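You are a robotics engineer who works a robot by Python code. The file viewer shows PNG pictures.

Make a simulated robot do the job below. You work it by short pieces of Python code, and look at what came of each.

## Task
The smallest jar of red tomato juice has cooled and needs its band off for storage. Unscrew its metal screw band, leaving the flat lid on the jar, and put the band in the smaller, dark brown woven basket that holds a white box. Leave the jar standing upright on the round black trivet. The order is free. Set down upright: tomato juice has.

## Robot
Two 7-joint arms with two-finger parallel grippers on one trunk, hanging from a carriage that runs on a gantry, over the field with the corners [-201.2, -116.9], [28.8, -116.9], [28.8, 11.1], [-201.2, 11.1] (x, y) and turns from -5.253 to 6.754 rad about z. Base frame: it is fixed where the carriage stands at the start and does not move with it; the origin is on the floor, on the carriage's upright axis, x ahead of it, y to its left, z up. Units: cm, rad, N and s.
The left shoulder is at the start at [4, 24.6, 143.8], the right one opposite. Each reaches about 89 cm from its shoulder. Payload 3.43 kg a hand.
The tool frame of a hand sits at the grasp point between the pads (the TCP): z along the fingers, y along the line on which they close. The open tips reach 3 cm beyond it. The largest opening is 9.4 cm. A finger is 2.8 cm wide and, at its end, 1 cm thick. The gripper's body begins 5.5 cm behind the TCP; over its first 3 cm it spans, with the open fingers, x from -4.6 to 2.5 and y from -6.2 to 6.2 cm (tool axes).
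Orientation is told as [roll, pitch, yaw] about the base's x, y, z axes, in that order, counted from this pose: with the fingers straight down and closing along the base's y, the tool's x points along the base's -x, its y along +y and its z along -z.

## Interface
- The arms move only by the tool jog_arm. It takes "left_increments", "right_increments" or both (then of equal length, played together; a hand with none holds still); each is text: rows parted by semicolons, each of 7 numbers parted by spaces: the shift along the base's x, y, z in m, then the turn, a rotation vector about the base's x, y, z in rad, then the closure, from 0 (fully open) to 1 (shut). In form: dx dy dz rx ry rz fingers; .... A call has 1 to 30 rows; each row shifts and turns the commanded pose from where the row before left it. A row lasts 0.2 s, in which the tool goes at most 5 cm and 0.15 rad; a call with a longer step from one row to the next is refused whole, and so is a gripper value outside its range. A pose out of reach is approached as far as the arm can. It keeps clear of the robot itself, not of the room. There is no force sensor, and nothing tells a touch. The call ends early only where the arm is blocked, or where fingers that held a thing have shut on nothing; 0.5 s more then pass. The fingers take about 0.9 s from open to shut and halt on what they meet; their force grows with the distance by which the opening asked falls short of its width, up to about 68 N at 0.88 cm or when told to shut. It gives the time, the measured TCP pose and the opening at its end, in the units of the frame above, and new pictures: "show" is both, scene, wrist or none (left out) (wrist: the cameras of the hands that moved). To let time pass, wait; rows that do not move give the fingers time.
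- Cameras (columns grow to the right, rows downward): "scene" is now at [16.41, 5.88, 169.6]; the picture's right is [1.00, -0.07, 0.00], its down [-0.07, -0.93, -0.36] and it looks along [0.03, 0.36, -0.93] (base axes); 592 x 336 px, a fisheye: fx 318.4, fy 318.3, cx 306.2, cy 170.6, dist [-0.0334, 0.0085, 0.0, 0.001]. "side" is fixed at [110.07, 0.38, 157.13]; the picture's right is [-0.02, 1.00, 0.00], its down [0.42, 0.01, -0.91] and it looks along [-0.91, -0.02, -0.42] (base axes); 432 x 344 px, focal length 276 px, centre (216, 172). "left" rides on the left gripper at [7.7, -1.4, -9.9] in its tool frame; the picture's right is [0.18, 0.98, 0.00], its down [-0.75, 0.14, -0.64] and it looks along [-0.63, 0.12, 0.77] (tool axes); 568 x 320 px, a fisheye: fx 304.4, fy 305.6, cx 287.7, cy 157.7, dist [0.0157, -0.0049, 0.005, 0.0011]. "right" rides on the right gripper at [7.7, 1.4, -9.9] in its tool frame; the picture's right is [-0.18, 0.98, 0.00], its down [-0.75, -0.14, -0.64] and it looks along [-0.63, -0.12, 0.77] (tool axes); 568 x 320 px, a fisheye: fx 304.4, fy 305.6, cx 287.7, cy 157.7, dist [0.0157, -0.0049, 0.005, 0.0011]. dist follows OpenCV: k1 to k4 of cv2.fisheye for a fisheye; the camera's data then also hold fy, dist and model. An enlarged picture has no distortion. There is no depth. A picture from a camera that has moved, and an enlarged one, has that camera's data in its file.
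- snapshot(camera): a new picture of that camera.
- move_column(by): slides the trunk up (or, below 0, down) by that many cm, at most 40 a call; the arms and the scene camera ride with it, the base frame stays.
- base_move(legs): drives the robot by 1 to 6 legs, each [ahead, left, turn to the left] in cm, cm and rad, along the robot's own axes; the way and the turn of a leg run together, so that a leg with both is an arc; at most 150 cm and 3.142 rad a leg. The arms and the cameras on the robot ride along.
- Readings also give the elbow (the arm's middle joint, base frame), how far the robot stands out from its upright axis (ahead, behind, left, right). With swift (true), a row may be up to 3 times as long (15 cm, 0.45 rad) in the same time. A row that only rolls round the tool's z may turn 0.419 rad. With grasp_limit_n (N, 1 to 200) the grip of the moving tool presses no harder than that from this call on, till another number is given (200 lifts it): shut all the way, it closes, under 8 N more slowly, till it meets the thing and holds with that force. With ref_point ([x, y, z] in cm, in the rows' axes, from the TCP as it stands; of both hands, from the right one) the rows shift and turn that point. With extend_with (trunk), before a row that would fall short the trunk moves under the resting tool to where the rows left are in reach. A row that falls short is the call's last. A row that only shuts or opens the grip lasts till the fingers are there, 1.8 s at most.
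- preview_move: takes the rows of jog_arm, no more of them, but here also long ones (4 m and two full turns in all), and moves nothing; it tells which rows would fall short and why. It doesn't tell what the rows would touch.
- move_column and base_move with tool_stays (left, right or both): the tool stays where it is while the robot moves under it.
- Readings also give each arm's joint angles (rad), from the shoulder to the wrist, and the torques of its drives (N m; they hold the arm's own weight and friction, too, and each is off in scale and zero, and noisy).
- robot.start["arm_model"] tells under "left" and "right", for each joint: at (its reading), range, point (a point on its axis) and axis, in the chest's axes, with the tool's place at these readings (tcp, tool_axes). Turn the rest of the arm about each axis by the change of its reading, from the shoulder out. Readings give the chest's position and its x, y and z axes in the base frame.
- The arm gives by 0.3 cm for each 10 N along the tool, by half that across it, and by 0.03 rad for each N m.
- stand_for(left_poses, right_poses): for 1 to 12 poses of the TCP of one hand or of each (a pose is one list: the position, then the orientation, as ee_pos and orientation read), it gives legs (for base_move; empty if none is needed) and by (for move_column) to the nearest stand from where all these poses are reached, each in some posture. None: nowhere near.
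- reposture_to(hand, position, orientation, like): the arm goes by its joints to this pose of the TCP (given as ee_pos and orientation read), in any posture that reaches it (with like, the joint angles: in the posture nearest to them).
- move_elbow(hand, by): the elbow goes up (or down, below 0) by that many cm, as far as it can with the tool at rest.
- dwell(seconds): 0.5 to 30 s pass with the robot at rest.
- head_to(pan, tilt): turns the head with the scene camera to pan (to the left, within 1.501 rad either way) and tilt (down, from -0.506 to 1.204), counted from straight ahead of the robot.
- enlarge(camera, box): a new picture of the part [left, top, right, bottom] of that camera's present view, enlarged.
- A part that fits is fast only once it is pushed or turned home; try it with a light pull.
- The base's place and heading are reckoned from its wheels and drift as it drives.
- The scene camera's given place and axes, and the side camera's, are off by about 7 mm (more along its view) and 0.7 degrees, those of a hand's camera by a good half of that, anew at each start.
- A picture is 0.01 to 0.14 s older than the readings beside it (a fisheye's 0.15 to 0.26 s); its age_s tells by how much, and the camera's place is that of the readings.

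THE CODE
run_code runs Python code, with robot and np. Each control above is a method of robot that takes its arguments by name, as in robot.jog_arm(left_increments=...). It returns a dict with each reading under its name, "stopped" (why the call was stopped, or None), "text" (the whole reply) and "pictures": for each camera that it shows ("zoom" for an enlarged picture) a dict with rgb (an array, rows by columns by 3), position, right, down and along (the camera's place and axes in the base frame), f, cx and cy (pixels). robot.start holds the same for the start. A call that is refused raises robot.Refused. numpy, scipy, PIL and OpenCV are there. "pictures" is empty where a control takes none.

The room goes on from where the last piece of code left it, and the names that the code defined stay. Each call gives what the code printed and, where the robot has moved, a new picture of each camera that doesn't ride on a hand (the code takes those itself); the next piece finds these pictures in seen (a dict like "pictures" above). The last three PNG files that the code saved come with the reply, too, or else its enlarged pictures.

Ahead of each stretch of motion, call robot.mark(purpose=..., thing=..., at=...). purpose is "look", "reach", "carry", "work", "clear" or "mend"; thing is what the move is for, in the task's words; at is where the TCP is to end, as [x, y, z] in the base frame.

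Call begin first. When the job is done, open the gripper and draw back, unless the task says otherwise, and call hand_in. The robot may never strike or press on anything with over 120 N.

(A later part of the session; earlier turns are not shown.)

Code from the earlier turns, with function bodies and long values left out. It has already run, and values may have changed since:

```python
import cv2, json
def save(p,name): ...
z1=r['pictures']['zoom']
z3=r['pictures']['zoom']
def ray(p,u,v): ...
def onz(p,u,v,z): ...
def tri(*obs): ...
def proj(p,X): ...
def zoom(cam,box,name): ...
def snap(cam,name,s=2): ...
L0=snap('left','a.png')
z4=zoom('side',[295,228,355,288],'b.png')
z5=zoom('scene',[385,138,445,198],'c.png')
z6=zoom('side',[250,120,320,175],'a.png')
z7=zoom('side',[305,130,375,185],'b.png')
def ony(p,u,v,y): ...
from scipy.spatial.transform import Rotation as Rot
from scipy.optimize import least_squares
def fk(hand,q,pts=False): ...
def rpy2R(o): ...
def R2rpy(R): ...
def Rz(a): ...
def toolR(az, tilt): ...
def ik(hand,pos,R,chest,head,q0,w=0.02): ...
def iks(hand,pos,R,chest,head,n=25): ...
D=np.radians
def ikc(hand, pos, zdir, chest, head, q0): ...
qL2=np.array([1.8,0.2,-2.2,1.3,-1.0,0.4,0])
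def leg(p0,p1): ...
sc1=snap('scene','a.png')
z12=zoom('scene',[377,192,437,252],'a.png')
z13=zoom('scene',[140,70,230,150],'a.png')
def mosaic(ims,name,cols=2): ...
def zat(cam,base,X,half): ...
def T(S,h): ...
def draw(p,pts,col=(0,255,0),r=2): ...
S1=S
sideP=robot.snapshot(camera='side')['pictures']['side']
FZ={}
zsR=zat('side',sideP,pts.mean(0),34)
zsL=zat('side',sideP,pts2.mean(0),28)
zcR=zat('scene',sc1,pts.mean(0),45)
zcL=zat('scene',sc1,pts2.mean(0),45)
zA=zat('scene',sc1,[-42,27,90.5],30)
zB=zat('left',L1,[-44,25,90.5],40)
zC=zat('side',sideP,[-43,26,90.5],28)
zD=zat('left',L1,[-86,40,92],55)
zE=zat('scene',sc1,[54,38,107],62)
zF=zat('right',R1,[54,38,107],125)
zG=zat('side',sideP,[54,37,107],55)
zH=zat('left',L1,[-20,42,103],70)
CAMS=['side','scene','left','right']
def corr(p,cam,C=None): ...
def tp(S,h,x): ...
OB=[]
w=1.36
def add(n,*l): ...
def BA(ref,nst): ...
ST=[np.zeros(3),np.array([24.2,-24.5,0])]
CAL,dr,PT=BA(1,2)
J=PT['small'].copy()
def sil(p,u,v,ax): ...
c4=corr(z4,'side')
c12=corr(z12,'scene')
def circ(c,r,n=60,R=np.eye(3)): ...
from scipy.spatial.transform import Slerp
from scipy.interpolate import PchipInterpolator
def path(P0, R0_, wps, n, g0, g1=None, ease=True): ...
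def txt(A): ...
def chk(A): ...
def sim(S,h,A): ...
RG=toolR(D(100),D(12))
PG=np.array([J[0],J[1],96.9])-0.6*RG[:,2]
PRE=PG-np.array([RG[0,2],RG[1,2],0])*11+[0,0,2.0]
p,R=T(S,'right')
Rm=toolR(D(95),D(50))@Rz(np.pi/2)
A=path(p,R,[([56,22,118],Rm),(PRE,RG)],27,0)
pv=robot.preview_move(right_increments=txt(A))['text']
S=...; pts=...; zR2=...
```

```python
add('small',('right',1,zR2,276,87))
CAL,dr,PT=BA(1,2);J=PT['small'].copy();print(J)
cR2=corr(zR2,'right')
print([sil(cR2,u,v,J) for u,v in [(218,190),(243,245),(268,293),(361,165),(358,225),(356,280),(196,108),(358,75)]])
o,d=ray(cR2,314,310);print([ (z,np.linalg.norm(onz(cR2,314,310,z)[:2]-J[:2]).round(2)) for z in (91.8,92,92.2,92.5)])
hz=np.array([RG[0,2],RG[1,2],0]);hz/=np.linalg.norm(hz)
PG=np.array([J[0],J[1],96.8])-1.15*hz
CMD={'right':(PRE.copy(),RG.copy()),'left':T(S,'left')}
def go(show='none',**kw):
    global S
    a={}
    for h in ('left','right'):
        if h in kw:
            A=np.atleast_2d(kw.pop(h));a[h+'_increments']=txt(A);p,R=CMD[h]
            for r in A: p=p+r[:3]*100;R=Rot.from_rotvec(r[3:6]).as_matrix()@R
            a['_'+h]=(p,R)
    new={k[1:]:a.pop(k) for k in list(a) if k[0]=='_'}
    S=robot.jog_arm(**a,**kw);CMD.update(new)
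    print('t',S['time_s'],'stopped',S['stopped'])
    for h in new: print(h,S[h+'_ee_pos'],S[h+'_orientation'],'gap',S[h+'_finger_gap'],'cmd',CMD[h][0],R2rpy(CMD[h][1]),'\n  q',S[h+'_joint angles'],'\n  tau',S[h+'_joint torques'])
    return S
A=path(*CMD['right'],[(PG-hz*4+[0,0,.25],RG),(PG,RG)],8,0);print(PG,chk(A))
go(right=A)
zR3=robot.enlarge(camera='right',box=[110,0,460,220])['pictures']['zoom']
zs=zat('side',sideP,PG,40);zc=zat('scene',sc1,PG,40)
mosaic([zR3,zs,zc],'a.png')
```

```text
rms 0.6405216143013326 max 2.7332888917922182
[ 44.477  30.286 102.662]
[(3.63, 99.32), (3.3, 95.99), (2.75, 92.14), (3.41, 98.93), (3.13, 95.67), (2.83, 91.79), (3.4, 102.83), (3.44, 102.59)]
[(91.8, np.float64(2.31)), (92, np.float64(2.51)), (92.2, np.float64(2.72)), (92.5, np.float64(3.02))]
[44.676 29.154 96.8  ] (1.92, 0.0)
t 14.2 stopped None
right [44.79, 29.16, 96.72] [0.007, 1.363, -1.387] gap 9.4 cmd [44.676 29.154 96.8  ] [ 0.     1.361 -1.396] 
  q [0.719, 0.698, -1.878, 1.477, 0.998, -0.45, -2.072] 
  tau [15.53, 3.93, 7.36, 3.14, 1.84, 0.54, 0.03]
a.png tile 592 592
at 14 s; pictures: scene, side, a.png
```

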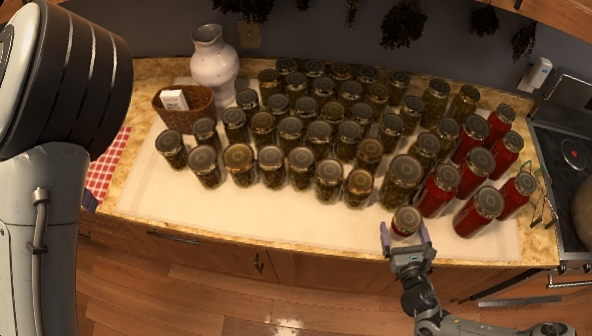

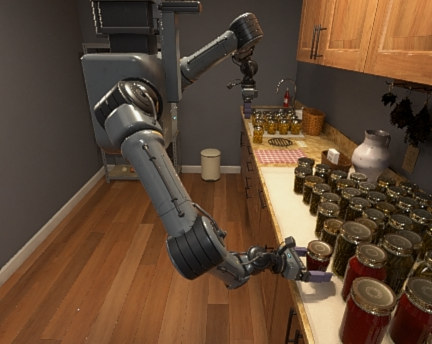

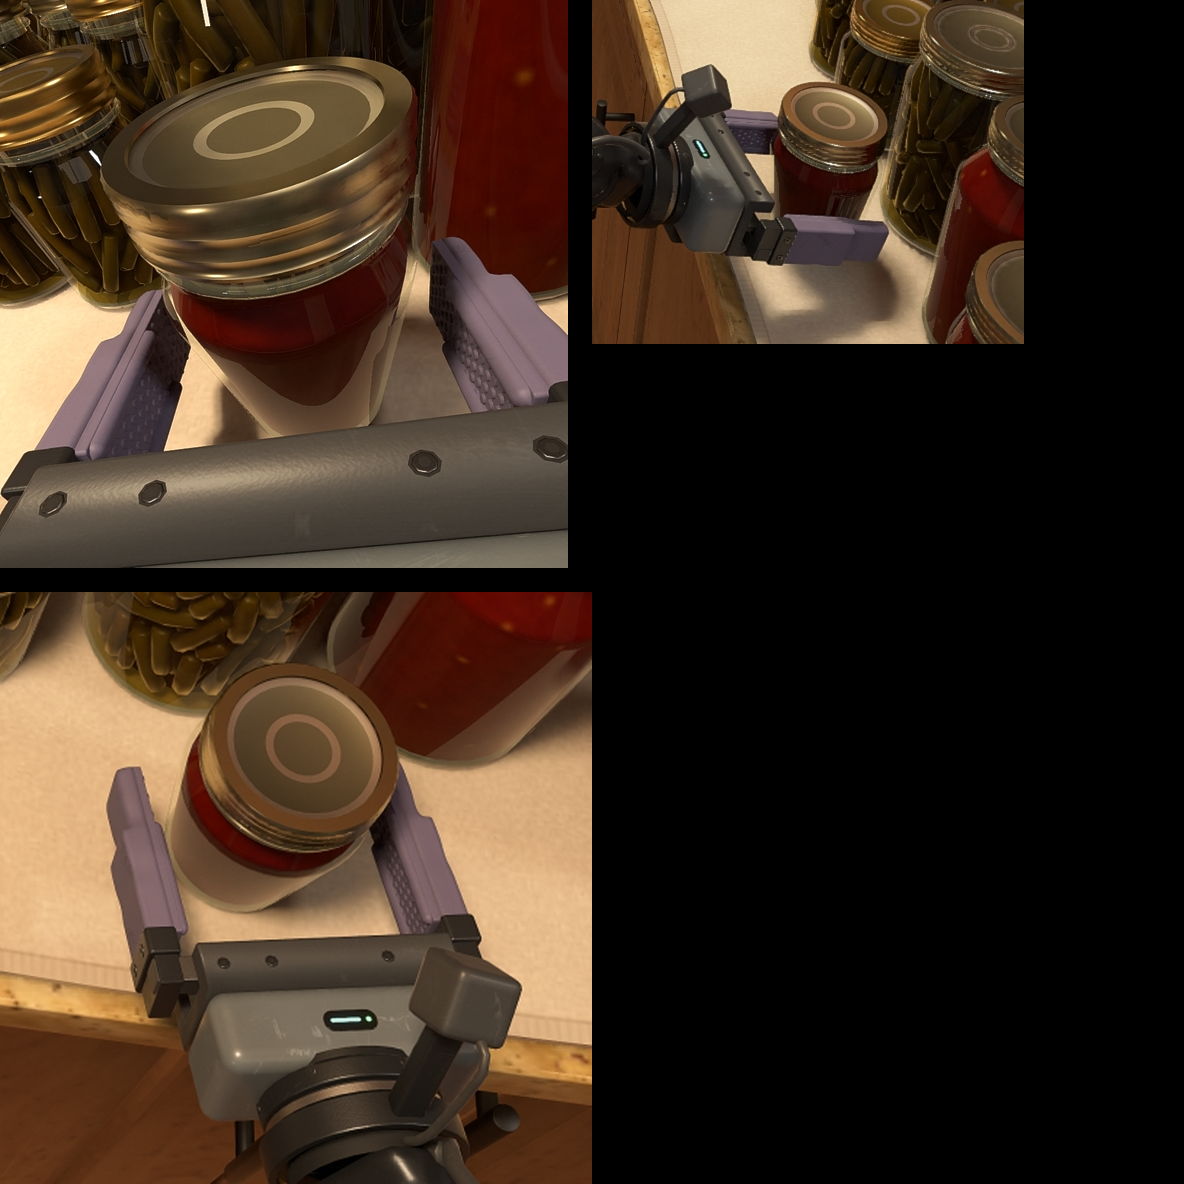

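```python
add('small',('right',1,zR3,254,129))
CAL,dr,PT=BA(1,2);J=PT['small'].copy();print(J)
go(right=[0,0,0,0,0,0,1],grasp_limit_n=65)
SG=S
zR4=robot.enlarge(camera='right',box=[110,0,460,220])['pictures']['zoom']
zs=zat('side',sideP,PG,40);zc=zat('scene',sc1,PG,40)
mosaic([zR4,zs,zc],'a.png')
```

```text
rms 0.6427993625080124 max 2.764469105735903
[ 44.499  30.294 102.681]
t 15.3 stopped None
right [44.79, 29.13, 96.72] [0.004, 1.362, -1.391] gap 7.1 cmd [44.676 29.154 96.8  ] [ 0.     1.361 -1.396] 
  q [0.717, 0.698, -1.878, 1.478, 0.997, -0.452, -2.072] 
  tau [15.38, 3.88, 7.68, 3.66, 2.1, 0.7, -0.01]
a.png tile 592 592
at 15 s; pictures: scene, side, a.png
```

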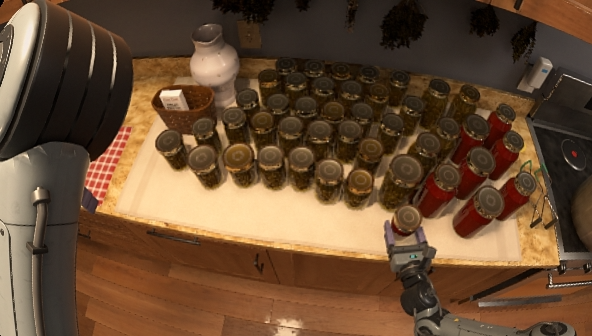

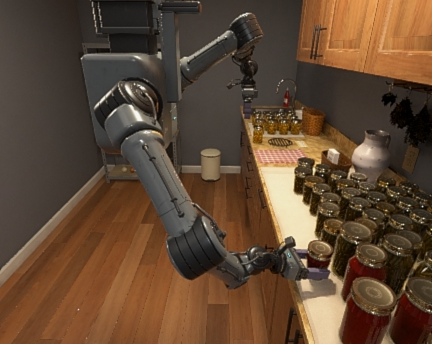

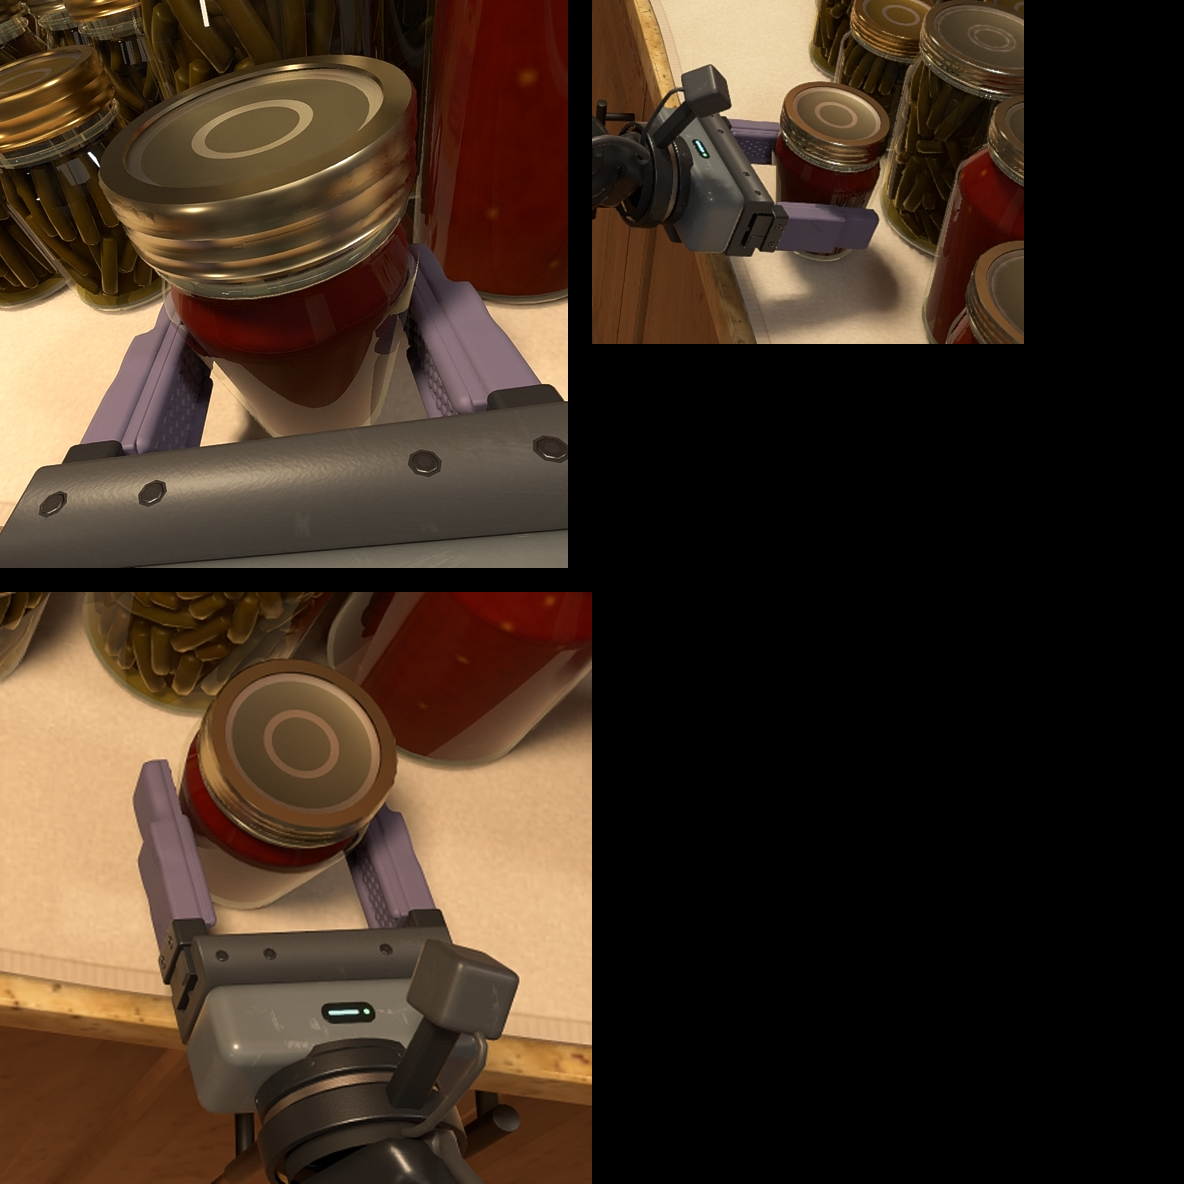

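```python
c6=corr(z6,'side');cD=corr(zD,'left')
def fitcirc(views,x0):
    def f(x):
        r=[]
        for p,pts in views:
            uv=proj(p,circ(x[:3],x[3],720))
            for q in pts: r.append(np.linalg.norm(uv-q,axis=1).min())
        return np.array(r)
    s=least_squares(f,x0,diff_step=1e-3);return s.x,s.fun.round(1)
print(fitcirc([(c6,[(111,133),(262,141),(180,114),(195,160),(140,153),(235,121)]),(cD,[(930-592,868-592),(674-592,945-592),(850-592,822-592),(740-592,979-592),(750-592,850-592),(870-592,940-592)])],[-84,43,93.5,8.5]))
print('front jar',tri((c6,50,41),(cD,1135-592,865-592)),onz(c6,48,152,91.5),onz(cD,915-592,745-592,91.5))
print('rear jars',[onz(c6,u,96,91.7) for u in (136,207,280)],[onz(cD,u-592,v-592,91.7) for u,v in ((1022,915),(928,985),(853,1047))])
qR=np.array(S['right_joint angles'])
for ch in ([-72,-14,143.7],[-70,-12,143.7],[-75,-12,143.7]):
    ch=np.array(ch)
    print(ch,'L',*ikc('left',[-83,43,106],[0,0,-1],ch,np.pi/2,qL2))
    for az in (125,135): print('      R',*ikc('right',[-82.3,42.3,98.5],toolR(D(az),D(12))[:,2],ch,np.pi/2,qR))
```

```text
(array([-85.326,  43.623,  93.179,   8.948]), array([2.6, 0.8, 0.2, 0.7, 0.1, 1.9, 0.6, 1.2, 0.9, 0.4, 1.9, 0.7]))
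front jar (array([-85.458,  27.14 , 104.906]), [0.30320869161808756, 0.3032086916180891]) [-84.12   27.336  91.5  ] [-84.453  28.93   91.5  ]
rear jars [array([-106.63 ,   41.462,   91.7  ]), array([-106.811,   50.789,   91.7  ]), array([-106.996,   60.376,   91.7  ])] [array([-106.297,   42.616,   91.7  ]), array([-105.899,   51.93 ,   91.7  ]), array([-106.268,   61.474,   91.7  ])]
[-72.  -14.  143.7] L [ 1.651  0.203 -2.128  1.23  -1.079  0.249  0.   ] 0.0 0.39 [-100.862   23.738  144.77 ] -1.07
      R [ 0.581  0.189 -1.436  1.208  0.49  -0.205  0.   ] 0.0 0.59 [-44.066   8.95  115.635] -2.75
      R [ 0.622  0.242 -1.419  1.208  0.319 -0.057  0.   ] 0.0 0.64 [-42.262   9.996 116.651] -2.56
[-70.  -12.  143.7] L [ 1.67   0.291 -2.125  1.364 -1.072  0.196  0.   ] 0.0 0.39 [-101.796   25.214  145.349] -1.1
      R [ 0.555  0.157 -1.452  1.223  0.528 -0.233  0.   ] 0.0 0.56 [-43.152  10.214 115.047] -2.76
      R [ 0.598  0.217 -1.435  1.234  0.351 -0.096  0.   ] 0.0 0.62 [-41.124  11.354 116.041] -2.57
[-75.  -12.  143.7] L [ 1.661  0.167 -2.123  1.293 -1.072  0.227  0.   ] 0.0 0.39 [-102.632   25.858  145.106] -1.16
      R [ 0.503  0.284 -1.37   1.341  0.477 -0.196  0.   ] 0.0 0.69 [-43.816   8.644 114.759] -2.78
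      R [ 0.557  0.341 -1.37   1.336  0.307 -0.06   0.   ] 0.0 0.74 [-41.948   9.968 116.064] -2.58
at 15 s; pictures: none, as the robot has not moved
```

```python
robot.mark(purpose='carry',thing='smallest jar of red tomato juice',at=[-84.5,42.8,98.2])
A=path(*CMD['right'],[(PG+[-0.3,-1.0,3],RG),([35,19,106],toolR(D(112),D(12)))],10,1);print(chk(A))
go(right=A)
zR5=robot.enlarge(camera='right',box=[110,0,460,220])['pictures']['zoom']
zs=zat('side',sideP,S['right_ee_pos'],40)
mosaic([zR5,zs],'a.png')
```

```text
(2.68, 0.034)
t 17.1 stopped stopped in row 8 (right hand): the held thing left the tool; the commanded pose is now the measured one
right [38.53, 21.88, 105.46] [0.01, 1.356, -1.228] gap 3.15 cmd [ 35.  19. 106.] [-0.     1.361 -1.187] 
  q [0.777, 0.829, -1.941, 1.948, 1.059, -0.501, -2.381] 
  tau [13.62, 3.3, 7.77, 5.81, 1.56, 0.75, -0.04]
a.png tile 568 568
at 17 s; pictures: scene, side, a.png
```

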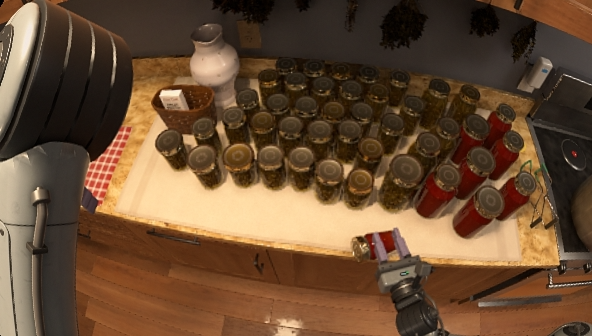

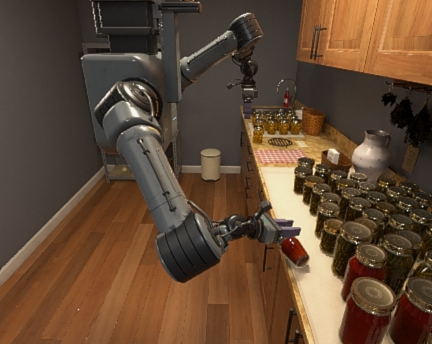

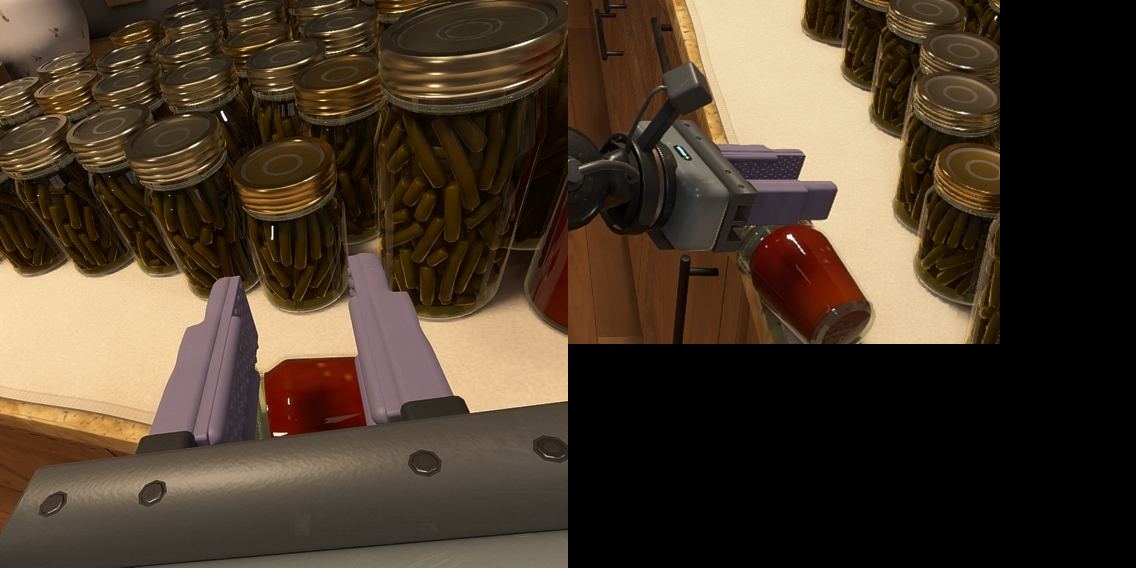

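```python
r1=robot.enlarge(camera='scene',box=[335,205,425,285]);r2=robot.enlarge(camera='side',box=[262,222,326,274])
print(r1['text'],r2['text'],r1.get('time_s'))
za=r1['pictures']['zoom'];zb=r2['pictures']['zoom']
mosaic([za,zb],'a.png')
```

```text
5.75 times; it has an f, cx and cy of its own 6.61 times; it has an f, cx and cy of its own None
a.png tile 592 592
at 17 s; pictures: a.png
```

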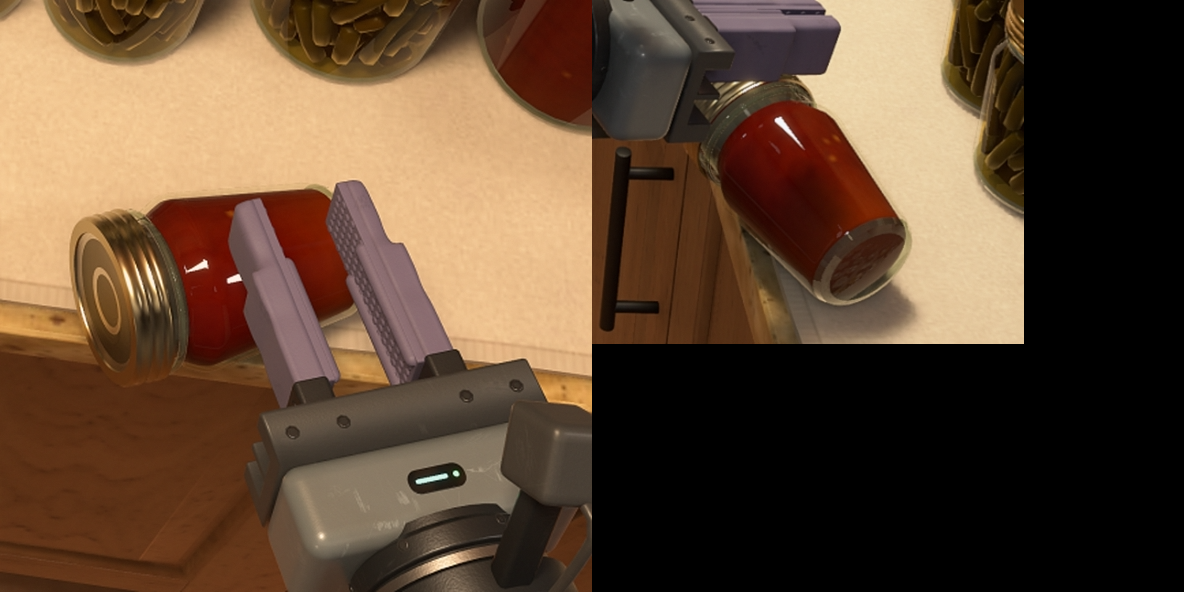

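```python
print(ray(zs,274,321)[1].round(5).tolist(),ray(zb,270,262)[1].round(5).tolist())
r2=robot.enlarge(camera='side',box=[262,222,326,274]);zb2=r2['pictures']['zoom']
print(np.abs(zb2['rgb'].astype(int)-zb['rgb'].astype(int)).mean(), {k:v for k,v in r2.items() if k!='pictures'})
ca=corr(za,'scene');cb=corr(zb,'side')
for z in (95,95.5,96): print(z,'lid',onz(ca,107,300,z),'bottom',onz(cb,270,262,z))
print('edge',onz(ca,0,325,91.6),onz(ca,580,398,91.6),'towel',onz(ca,0,297,91.9),onz(ca,580,373,91.9))
mosaic([zb,zb2],'a.png')
```

```text
[-0.71154, 0.27104, -0.64827] [-0.70767, 0.26958, -0.65309]
0.7975411821705426 {'stopped': None, 'text': '6.61 times; it has an f, cx and cy of its own', '6.61 times; it has an f, cx and cy of its own': ''}
95 lid [31.777 23.324 95.   ] bottom [41.955 26.627 95.   ]
95.5 lid [31.721 23.16  95.5  ] bottom [42.506 26.419 95.5  ]
96 lid [31.666 22.997 96.   ] bottom [43.058 26.212 96.   ]
edge [27.552 22.683 91.6  ] [52.61 22.91 91.6 ] towel [27.427 23.833 91.9  ] [52.583 23.904 91.9  ]
a.png tile 432 344
at 17 s; pictures: a.png
```

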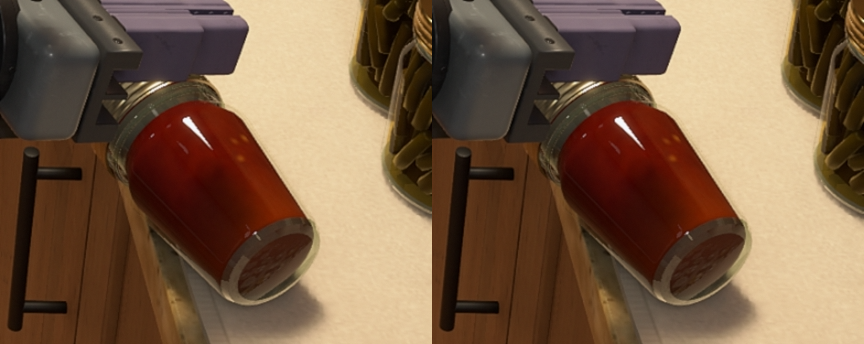

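```python
zb3=robot.enlarge(camera='side',box=[262,222,326,274])['pictures']['zoom']
g=lambda z:cv2.cvtColor(np.asarray(z['rgb']).astype(np.uint8),cv2.COLOR_RGB2GRAY)
k=zb['f']/zs['f'];g0=cv2.warpAffine(g(zs),np.array([[k,0,zb['cx']-k*zs['cx']+(k-1)/2],[0,k,zb['cy']-k*zs['cy']+(k-1)/2]]),(432,344))
P=np.float32([[315,232],[235,296],[128,168],[31,152],[386,160]]).reshape(-1,1,2)
for a,b in((g0,g(zb)),(g(zb),g(zb2)),(g(zb2),g(zb3))):
    print((cv2.calcOpticalFlowPyrLK(a,b,P,None,winSize=(25,25))[0]-P).reshape(-1,2).round(2).tolist())
```

```text
[[34.88999938964844, 208.13999938964844], [-5.639999866485596, 146.19000244140625], [-4.119999885559082, 2.2899999618530273], [0.10999999940395355, -0.18000000715255737], [-0.2199999988079071, 0.05999999865889549]]
[[-0.0, 0.009999999776482582], [0.0, -0.0], [0.0, -0.009999999776482582], [-0.009999999776482582, 0.009999999776482582], [0.009999999776482582, 0.009999999776482582]]
[[0.0, -0.0], [-0.0, -0.0], [-0.009999999776482582, 0.0], [0.009999999776482582, -0.009999999776482582], [-0.009999999776482582, -0.009999999776482582]]
at 17 s; pictures: 066_zoom.png
```

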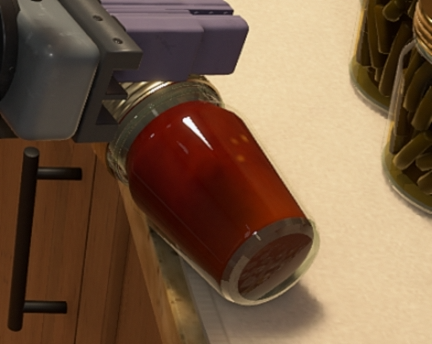

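```python
Pa=np.float32([[107,300],[197,267],[160,203],[120,384],[318,188],[350,185],[292,432]]).reshape(-1,1,2)
print(za['age_s'],zb['age_s'],zs['age_s'],zR5['age_s'])
for i in range(4):
    z=robot.enlarge(camera='scene',box=[335,205,425,285])['pictures']['zoom']
    print(z['age_s'],(cv2.calcOpticalFlowPyrLK(g(za),g(z),Pa,None,winSize=(25,25))[0]-Pa).reshape(-1,2).astype(float).round(2).tolist())
za2=z
zR6=robot.enlarge(camera='right',box=[110,0,460,220])['pictures']['zoom']
zs2=zat('side',sideP,[38,24,100],40)
zL6=robot.snapshot(camera='left')['pictures']['left']
mosaic([za2,zR6,zs2,zR5],'a.png')
```

```text
0.208 0.034 0.033 0.166
0.208 [[0.0, -0.01], [-0.0, 0.0], [-0.02, 0.01], [-0.09, -0.03], [-0.0, -0.01], [-0.0, -0.01], [0.0, -0.01]]
0.208 [[0.0, -0.02], [0.0, 0.0], [-0.01, 0.01], [-0.13, -0.0], [-0.0, -0.0], [-0.0, -0.01], [-0.0, -0.01]]
0.208 [[-0.01, -0.02], [-0.0, -0.0], [0.0, -0.01], [-0.11, 0.01], [-0.0, -0.0], [-0.0, -0.0], [-0.0, -0.02]]
0.208 [[-0.0, -0.03], [-0.0, 0.0], [-0.01, -0.0], [-0.07, 0.04], [-0.01, -0.01], [0.0, -0.0], [-0.01, -0.01]]
a.png tile 592 592
at 17 s; pictures: a.png
```

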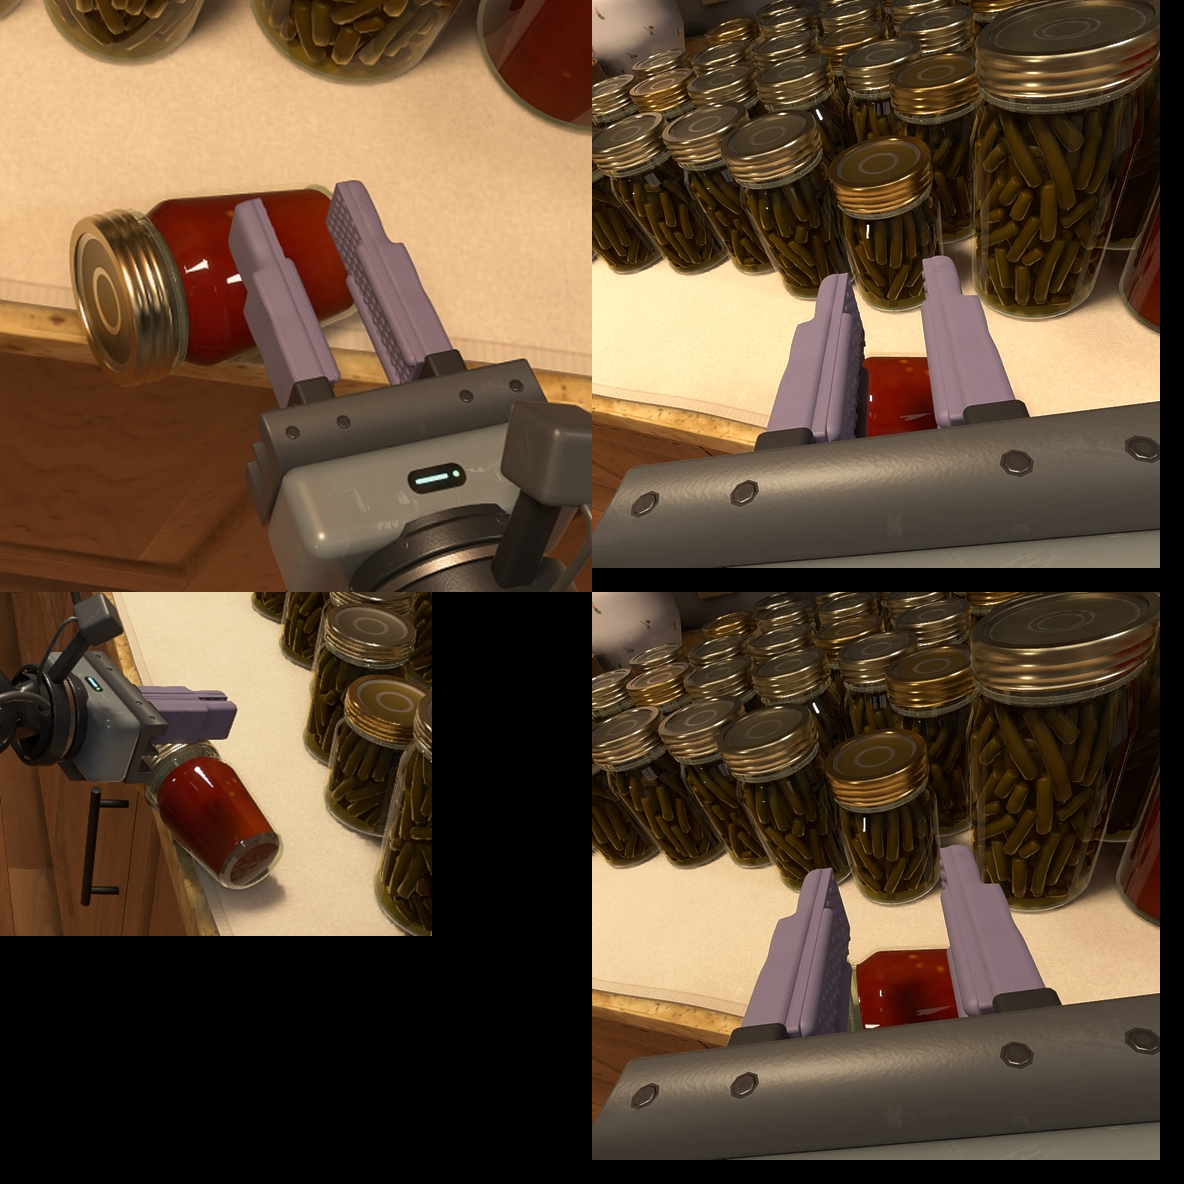

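```python
k=zb['f']/zs['f'];w0=cv2.warpAffine(np.asarray(zs['rgb']).astype(np.uint8),np.array([[k,0,zb['cx']-k*zs['cx']+(k-1)/2],[0,k,zb['cy']-k*zs['cy']+(k-1)/2]]),(432,344),flags=cv2.INTER_CUBIC)
up=lambda a,s:cv2.resize(np.asarray(a).astype(np.uint8),None,fx=s,fy=s,interpolation=cv2.INTER_CUBIC)
d1=np.clip(128+2*(zb['rgb'].astype(int)-w0.astype(int)),0,255)
d2=np.clip(128+2*(zR6['rgb'].astype(int)-zR5['rgb'].astype(int)),0,255)
mosaic([up(w0[50:320,70:340],2),up(zb['rgb'][50:320,70:340],2),up(d1[50:320,70:340],2),up(d2[310:445,240:375],4)],'a.png')
```

```text
a.png tile 540 540
at 17 s; pictures: a.png
```

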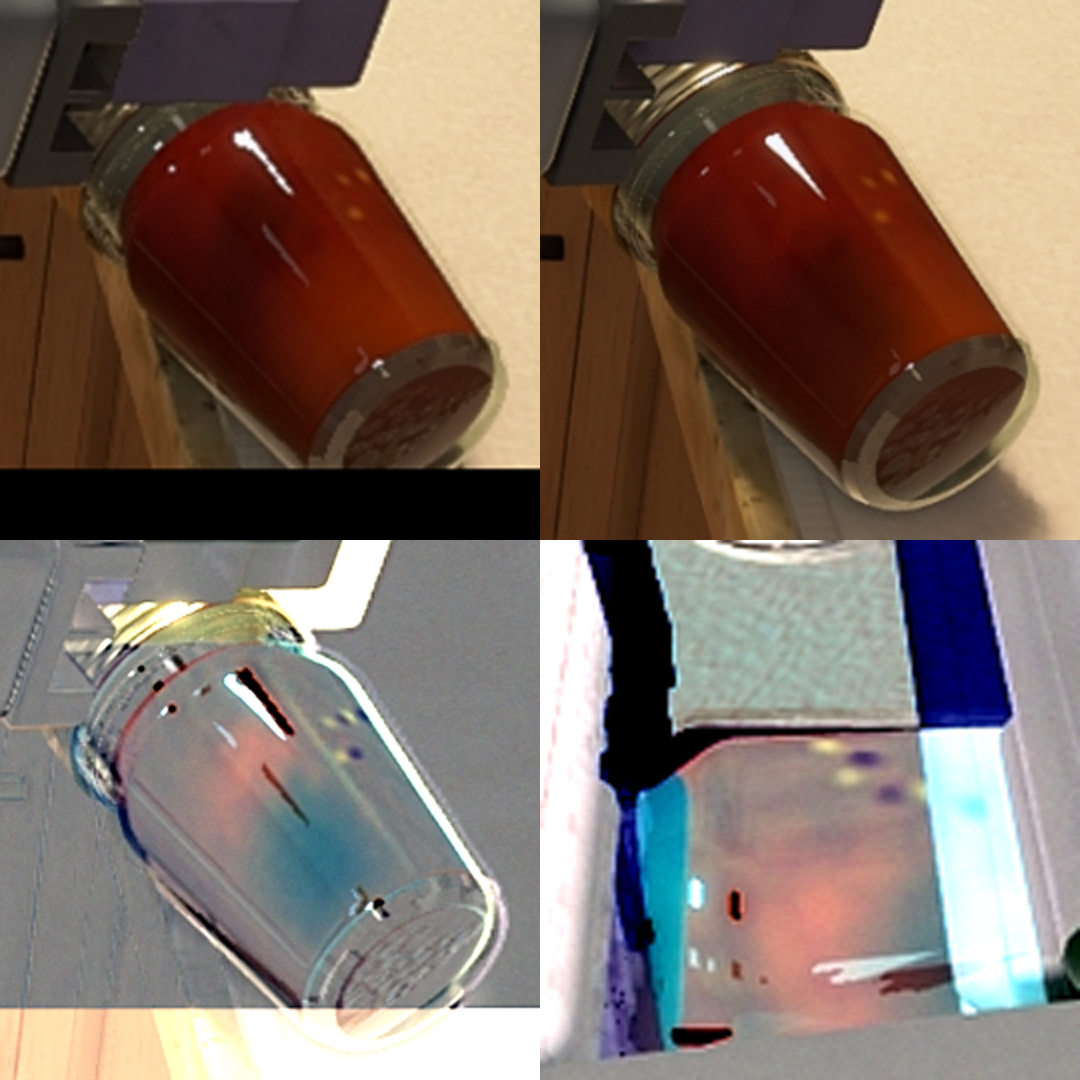

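```python
print('bottom',tri((cb,270.5,260.5),(ca,338,250)))
print('shoulder',tri((cb,183.5,140),(ca,189,282)))
for z in (95,95.4,95.8): print(z,onz(cb,270.5,260.5,z),onz(cb,183.5,140,z),onz(ca,338,250,z),onz(ca,189,282,z),onz(ca,107,300,z))
print('edge side',onz(cb,70+(795-540)/2,50+535/2,91.6),onz(cb,70+(735-540)/2,50+535/2,91.6))
p,R=T(S,'right');print(p+3*R[:,2],R)
```

```text
bottom (array([41.56 , 26.863, 94.762]), [0.07961797481042548, 0.07961797481041977])
shoulder (array([34.94 , 23.928, 96.622]), [0.08757645875588901, 0.08757645875588518])
95 [41.852 26.678 95.   ] [32.95  24.451 95.   ] [41.513 26.859 95.   ] [35.199 24.578 95.   ] [31.777 23.324 95.   ]
95.4 [42.294 26.511 95.4  ] [33.45  24.299 95.4  ] [41.417 26.71  95.4  ] [35.137 24.44  95.4  ] [31.732 23.193 95.4  ]
95.8 [42.736 26.345 95.8  ] [33.949 24.147 95.8  ] [41.322 26.56  95.8  ] [35.075 24.303 95.8  ] [31.688 23.062 95.8  ]
edge side [42.119 23.501 91.6  ] [42.15  22.037 91.6  ]
[ 37.573  24.65  104.821] [[-0.072  0.945 -0.319]
 [ 0.201  0.327  0.923]
 [ 0.977  0.002 -0.213]]
at 17 s; pictures: none, as the robot has not moved
```

```python
CMD['right']=T(S,'right')
n=np.array([-.375,.927,0]);PB=np.array([39.3,18.0,96.2]);p=CMD['right'][0]
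W=np.array([p,PB+0.7*n+[0,0,6.0],PB-0.7*n+[0,0,1.5],PB])
A=np.c_[np.diff(W,axis=0)/100,np.tile([0,0,D(1)],(3,1)),[.55]*3];print(chk(A))
robot.mark(purpose='mend',thing='smallest jar of red tomato juice',at=PB.tolist())
go(right=A,grasp_limit_n=200)
zb4=robot.enlarge(camera='side',box=[262,222,326,274])['pictures']['zoom']
zR7=robot.enlarge(camera='right',box=[110,0,460,220])['pictures']['zoom']
mosaic([zb,zb4,zR7],'a.png')
```

```text
(4.71, 0.017)
t 18.4 stopped None
right [39.28, 17.87, 96.34] [0.008, 1.361, -1.183] gap 4.27 cmd [39.3 18.  96.2] [ 0.01   1.356 -1.176] 
  q [0.627, 0.74, -2.0, 1.684, 1.136, -0.311, -2.293] 
  tau [12.28, 4.68, 5.93, 5.02, 1.6, 0.72, -0.04]
a.png tile 568 568
at 18 s; pictures: scene, side, a.png
```

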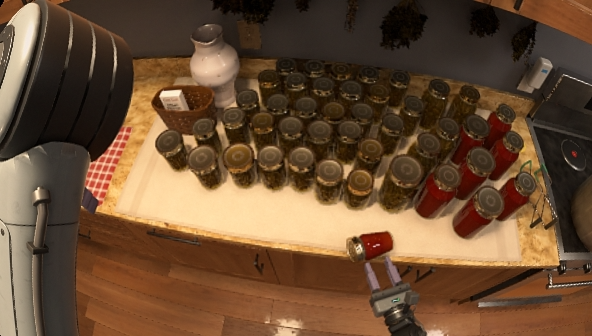

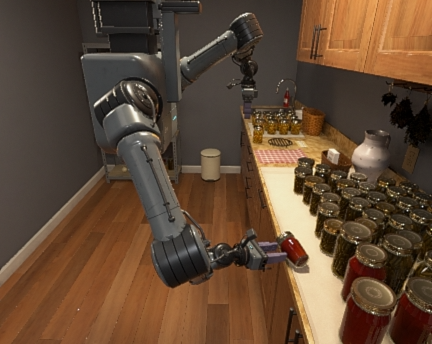

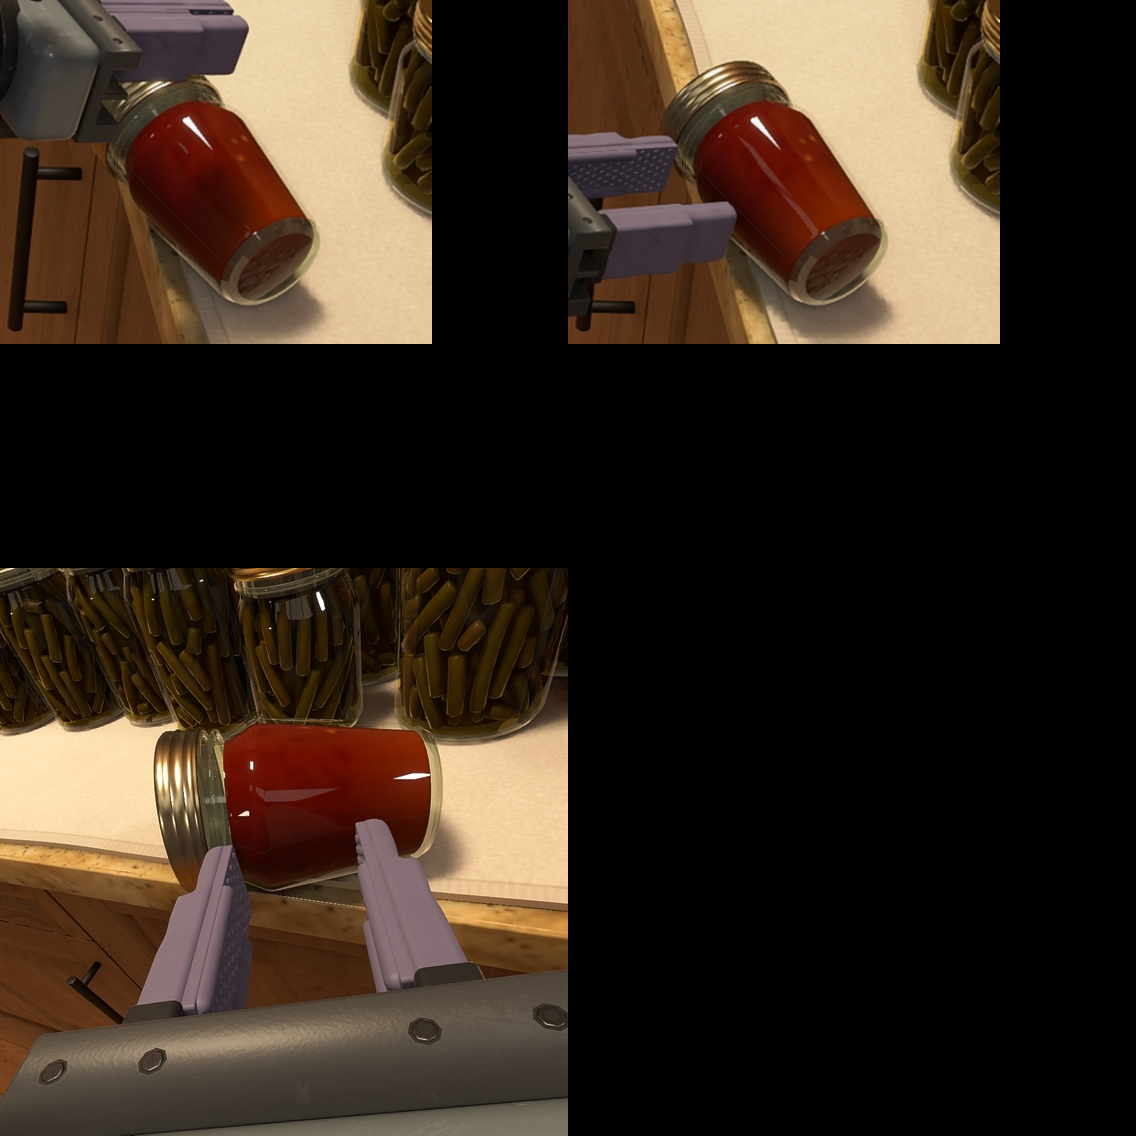

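```python
zb5=robot.enlarge(camera='side',box=[262,222,326,274])['pictures']['zoom']
P=np.float32([[315,232],[235,296],[230,115],[386,160]]).reshape(-1,1,2)
for a,b in((g(zb),g(zb4)),(g(zb4),g(zb5))):
    print((cv2.calcOpticalFlowPyrLK(a,b,P,None,winSize=(21,21),maxLevel=0)[0]-P).reshape(-1,2).astype(float).round(2).tolist())
za3=robot.enlarge(camera='scene',box=[340,216,400,276])['pictures']['zoom']
zR8=robot.enlarge(camera='right',box=[180,0,400,160])['pictures']['zoom']
mosaic([za3,zR8,up(zb5['rgb'],1.37)],'a.png')
qRt=np.array([1.6,0.3,-2.2,1.4,-1.0,0.2,0])
print(ikc('right',[36,24.5,96.5],[0,0,-1],np.array(S['chest position']),1.55,qRt))
```

```text
[[-0.02, 0.05], [-0.02, 0.01], [0.02, 0.05], [0.03, 0.0]]
[[0.0, -0.02], [-0.0, 0.0], [0.02, 0.01], [-0.0, 0.0]]
a.png tile 592 592
(array([ 1.433,  0.292, -2.056,  1.392, -1.032, -0.041,  0.   ]), 0.0, 0.43, array([ 56.657,  11.533, 137.939]), -2.04)
at 18 s; pictures: a.png
```

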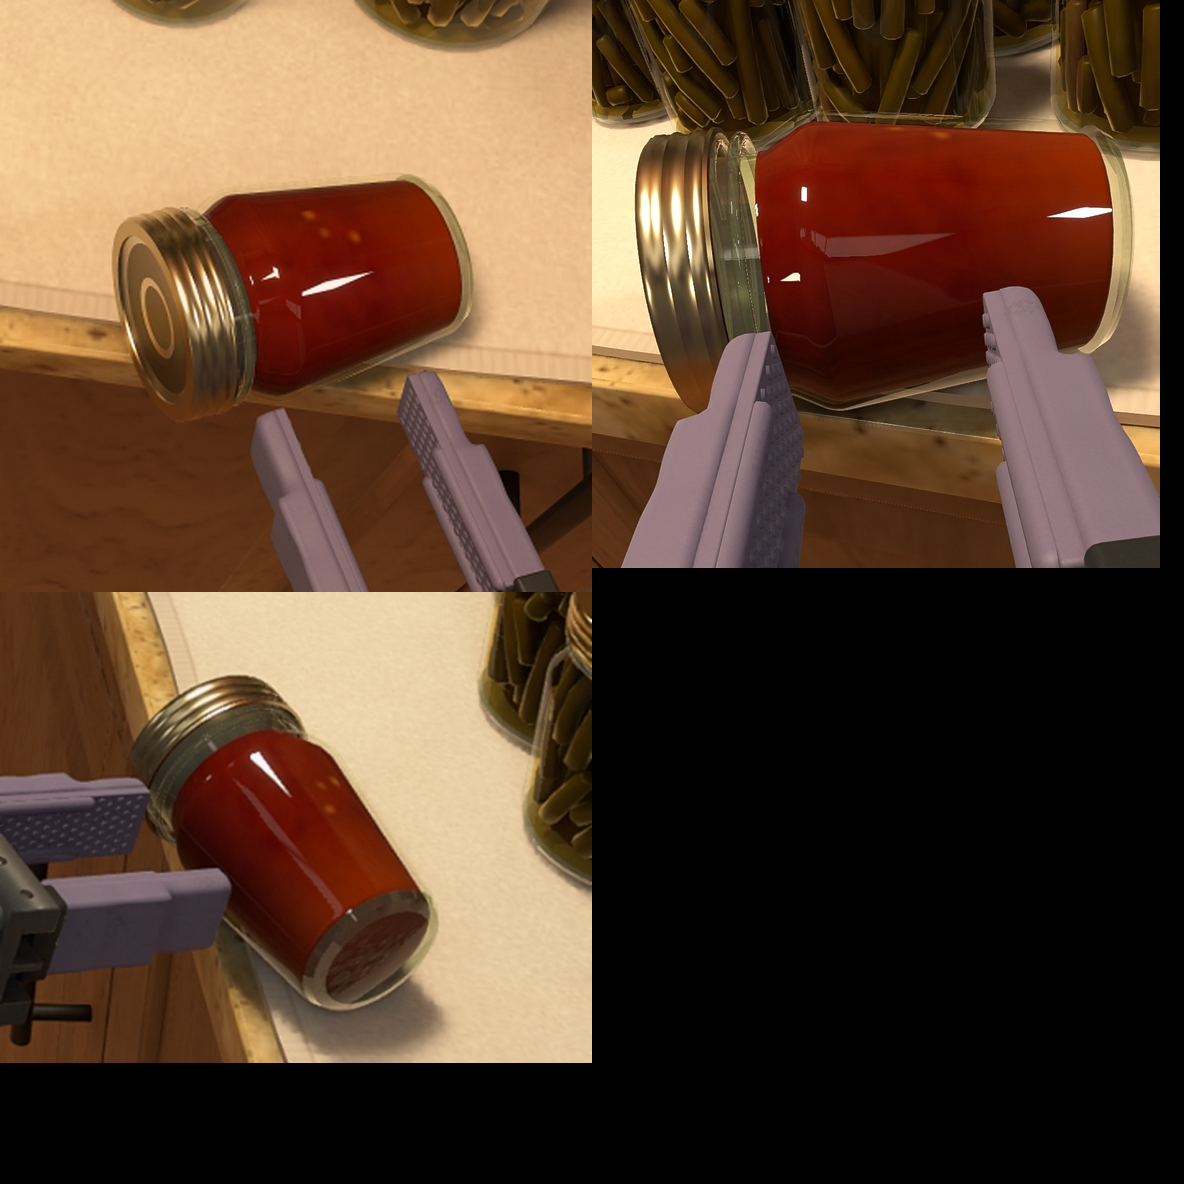

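```python
cA=corr(za3,'scene');cB=corr(zR8,'right');cC=corr(zb5,'side')
sb=lambda l:[(u-592,v) for u,v in l];sc=lambda l:[(u/1.37,(v-592)/1.37) for u,v in l]
EV=[(cA,'top',[(112,265),(125,222),(145,375),(180,420)]),(cA,'sh',[(228,190),(300,397)]),(cA,'bot',[(405,175),(450,210),(473,285),(457,332)]),
(cB,'top',sb([(645,142),(636,200),(645,290),(670,380)])),(cB,'sh',sb([(810,113),(838,410)])),(cB,'bot',sb([(1102,127),(1133,200),(1125,280),(1090,352)])),(cB,'bb',sb([(711,130),(712,230),(727,335)])),
(cC,'top',sc([(131,755),(170,700),(225,675)])),(cC,'bot',sc([(438,920),(422,890),(345,1010),(305,990),(400,987)])),(cC,'sh',sc([(335,748),(176,855)]))]
def axR(az,el):
    a=np.array([np.cos(az)*np.cos(el),np.sin(az)*np.cos(el),np.sin(el)]);y=np.array([-np.sin(az),np.cos(az),0]);return np.stack([np.cross(y,a),y,a],1)
def ringres(p,c,R,r,pts):
    uv=proj(p,circ(c,r,360,R));a=uv;b=np.roll(uv,-1,0);d=b-a;o=[]
    for q in pts:
        t=np.clip(((q-a)*d).sum(1)/(d*d).sum(1),0,1);e=q-a-t[:,None]*d;i=np.argmin((e*e).sum(1));o.append(np.linalg.norm(e[i])*np.sign(d[i,0]*e[i,1]-d[i,1]*e[i,0]))
    return o
def f(x):
    B=x[:3];R=axR(x[3],x[4]);G={'top':(x[5],x[6]),'sh':(x[7],x[8]),'bot':(0.15,x[9]),'bb':(x[10],x[6])};r=[]
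    for p,k,pts in EV: r+=ringres(p,B+R[:,2]*G[k][0],R,G[k][1],np.array(pts,float))
    r+=list(proj(cA,B+R[:,2]*(x[5]-.05))[0]-[157,315]);return np.array(r)
s=least_squares(f,[41.8,26.9,94.8,D(203),D(6),10.6,3.47,7,3.7,2.9,8.9]);x=s.x
print(x[:3],np.degrees(x[3:5]),x[5:],s.fun.round(1))
JB=x[:3].copy();JR=axR(x[3],x[4]);JAZ=x[3];JEL=x[4];JH=x[5]
print('shoulder',JB+JR[:,2]*x[7],'lid',JB+JR[:,2]*x[5])
```

```text
[41.58  26.999 94.409] [203.149   7.05 ] [10.773  3.533  6.973  3.761  2.802  9.211] [ 5.  -0.4 -0.8 -0.2 -2.4  2.3 -0.  -0.9  0.7  2.9  3.1  1.4  0.8  0.5
  0.3 -1.9 -1.8  3.2 -2.9 -2.6 -1.8  1.3  0.3  0.2 -3.5 -2.6  1.3 -3.9
  0.1 -0.5 -2.5 -1.   1.3  2.2  2. ]
shoulder [35.216 24.278 95.265] lid [31.749 22.796 95.731]
at 18 s; pictures: none, as the robot has not moved
```

```python
def handpts(gap):
    P=[]
    for s in(-1,1):
        for x in(-1.4,0,1.4):
            for z in(3,1,-1,-3,-5.5):
                for y in(gap/2,gap/2+(1 if z>1 else 1.5)):P.append([x,s*y,z])
    for x in(-2.5,2.5):
        for y in(-5.2,-2.5,0,2.5,5.2):
            for z in(-5.5,-8,-11):P.append([x,y,z])
    for y in(-2,2):
        for z in(-6,-10):P.append([-4.6,y,z])
    for x in(6.8,10.4):
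        for y in(-3,3):
            for z in(-8.8,-12.5):P.append([x,y,z])
    for a in np.linspace(0,6.28,8,endpoint=False):
        for z,r in((-13,3.8),(-19,5),(-26,7)):P.append([r*np.cos(a),r*np.sin(a),z])
    return np.array(P,float)
cs=corr(sc1,'scene')
OBST=[(PT[k][:2],4.9,PT[k][2]+.2) for k in('bigred','red2','green','red3')]+[(PT[k][:2],4.4,103.7) for k in('bean1','bean2')]
for u,v,z in[(721,358,102.6),(658,340,104.5),(603,315,104.5),(540,312,104.5),(478,308,103.5),(742,295,104.5)]: OBST.append((onz(cs,u/2,v/2,z)[:2],4.2,z+.3))
print([o[0].round(1).tolist() for o in OBST])
def poses(p,R,A,sub=2):
    for r in A:
        for k in range(sub):
            p=p+r[:3]*100/sub;R=Rot.from_rotvec(r[3:6]/sub).as_matrix()@R;yield p,R,9.4*(1-r[6])
def dcyl(X,c,r,top):
    a=np.linalg.norm(X[:,:2]-c,axis=1)-r;b=X[:,2]-top
    return np.where((a<0)&(b<0),np.maximum(a,b),np.hypot(np.maximum(a,0),np.maximum(b,0))).min()
def dlying(X):
    L=(X-JB)@JR;a=np.hypot(L[:,0],L[:,1])-np.interp(L[:,2],[0,7,8,10.8],[2.9,3.76,3.5,3.55]);b=np.maximum(-L[:,2],L[:,2]-10.8)
    return np.where((a<0)&(b<0),np.maximum(a,b),np.hypot(np.maximum(a,0),np.maximum(b,0))).min()
RG2=toolR(JAZ,D(90));PG2=JB+JR[:,2]*6.15+0.08*n;PG2[2]=95.9
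p,R=CMD['right'];sl=Slerp([0,1],Rot.from_matrix([R,RG2]))
A=path(p,R,[([39.3,17,103.5],sl(.2).as_matrix()),([37.3,21,107],sl(.65).as_matrix()),(PG2+[0,0,8.3],RG2)],18,0)
A[:6,6]=[.55,.5,.4,.3,.2,.1]
print(PG2,chk(A))
print([round(float(dlying(pp+handpts(gp)@RR.T)),1) for pp,RR,gp in poses(p,R,A,1)])
print([round(float(min(dcyl(pp+handpts(gp)@RR.T,*o) for o in OBST)),1) for pp,RR,gp in list(poses(p,R,A,1))+[(PG2,RG2,9.4)]])
sim(S,'right',A)
print(robot.preview_move(right_increments=txt(np.vstack([A,[0,0,-.04,0,0,0,0],[0,0,-.043,0,0,0,0]])))['text'])
```

```text
[[65.4, 34.6], [53.5, 39.9], [42.6, 40.9], [65.1, 46.9], [-22.8, 44.3], [-10.4, 40.5], [31.7, 39.7], [23.5, 40.1], [16.2, 42.9], [8.1, 42.2], [-0.5, 42.4], [33.8, 48.6]]
[35.937 24.674 95.9  ] (2.57, 0.128)
[1.3, 2.2, 3.7, 4.9, 5.6, 6.0, 6.3, 6.5, 6.5, 6.5, 6.4, 6.2, 5.9, 5.5, 4.9, 4.4, 4.0, 3.8]
[14.0, 14.2, 14.1, 13.9, 13.3, 12.6, 11.7, 11.2, 10.5, 9.9, 9.3, 8.7, 8.0, 7.3, 6.6, 5.8, 5.3, 5.1, 5.1]
0 [39.3 17.7 97.4] [ 0.66  0.78 -2.01  1.75  1.1  -0.32 -2.33] 0.0 0.36 [ 71.  -6. 122.]
4 [ 39.2  17.  104.4] [ 1.04  1.06 -2.07  2.14  0.48 -0.46 -2.4 ] 0.0 0.38 [ 77.  -6. 133.]
8 [ 38.   19.4 106.8] [ 1.41  0.98 -2.02  2.12 -0.34 -0.41 -2.13] 0.0 0.39 [ 76.  -1. 139.]
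12 [ 36.8  22.1 106.8] [ 1.61  0.67 -2.02  1.9  -0.81 -0.15 -2.1 ] 0.0 0.54 [ 68.   7. 144.]
16 [ 36.   24.4 104.6] [ 1.65  0.35 -2.1   1.6  -1.03  0.06 -2.29] 0.0 0.43 [ 59.  12. 145.]
17 [ 35.9  24.5 104.3] [ 1.65  0.32 -2.11  1.57 -1.05  0.07 -2.31] 0.0 0.42 [ 58.  12. 145.]
every row is in reach
at 18 s; pictures: scene, side
```

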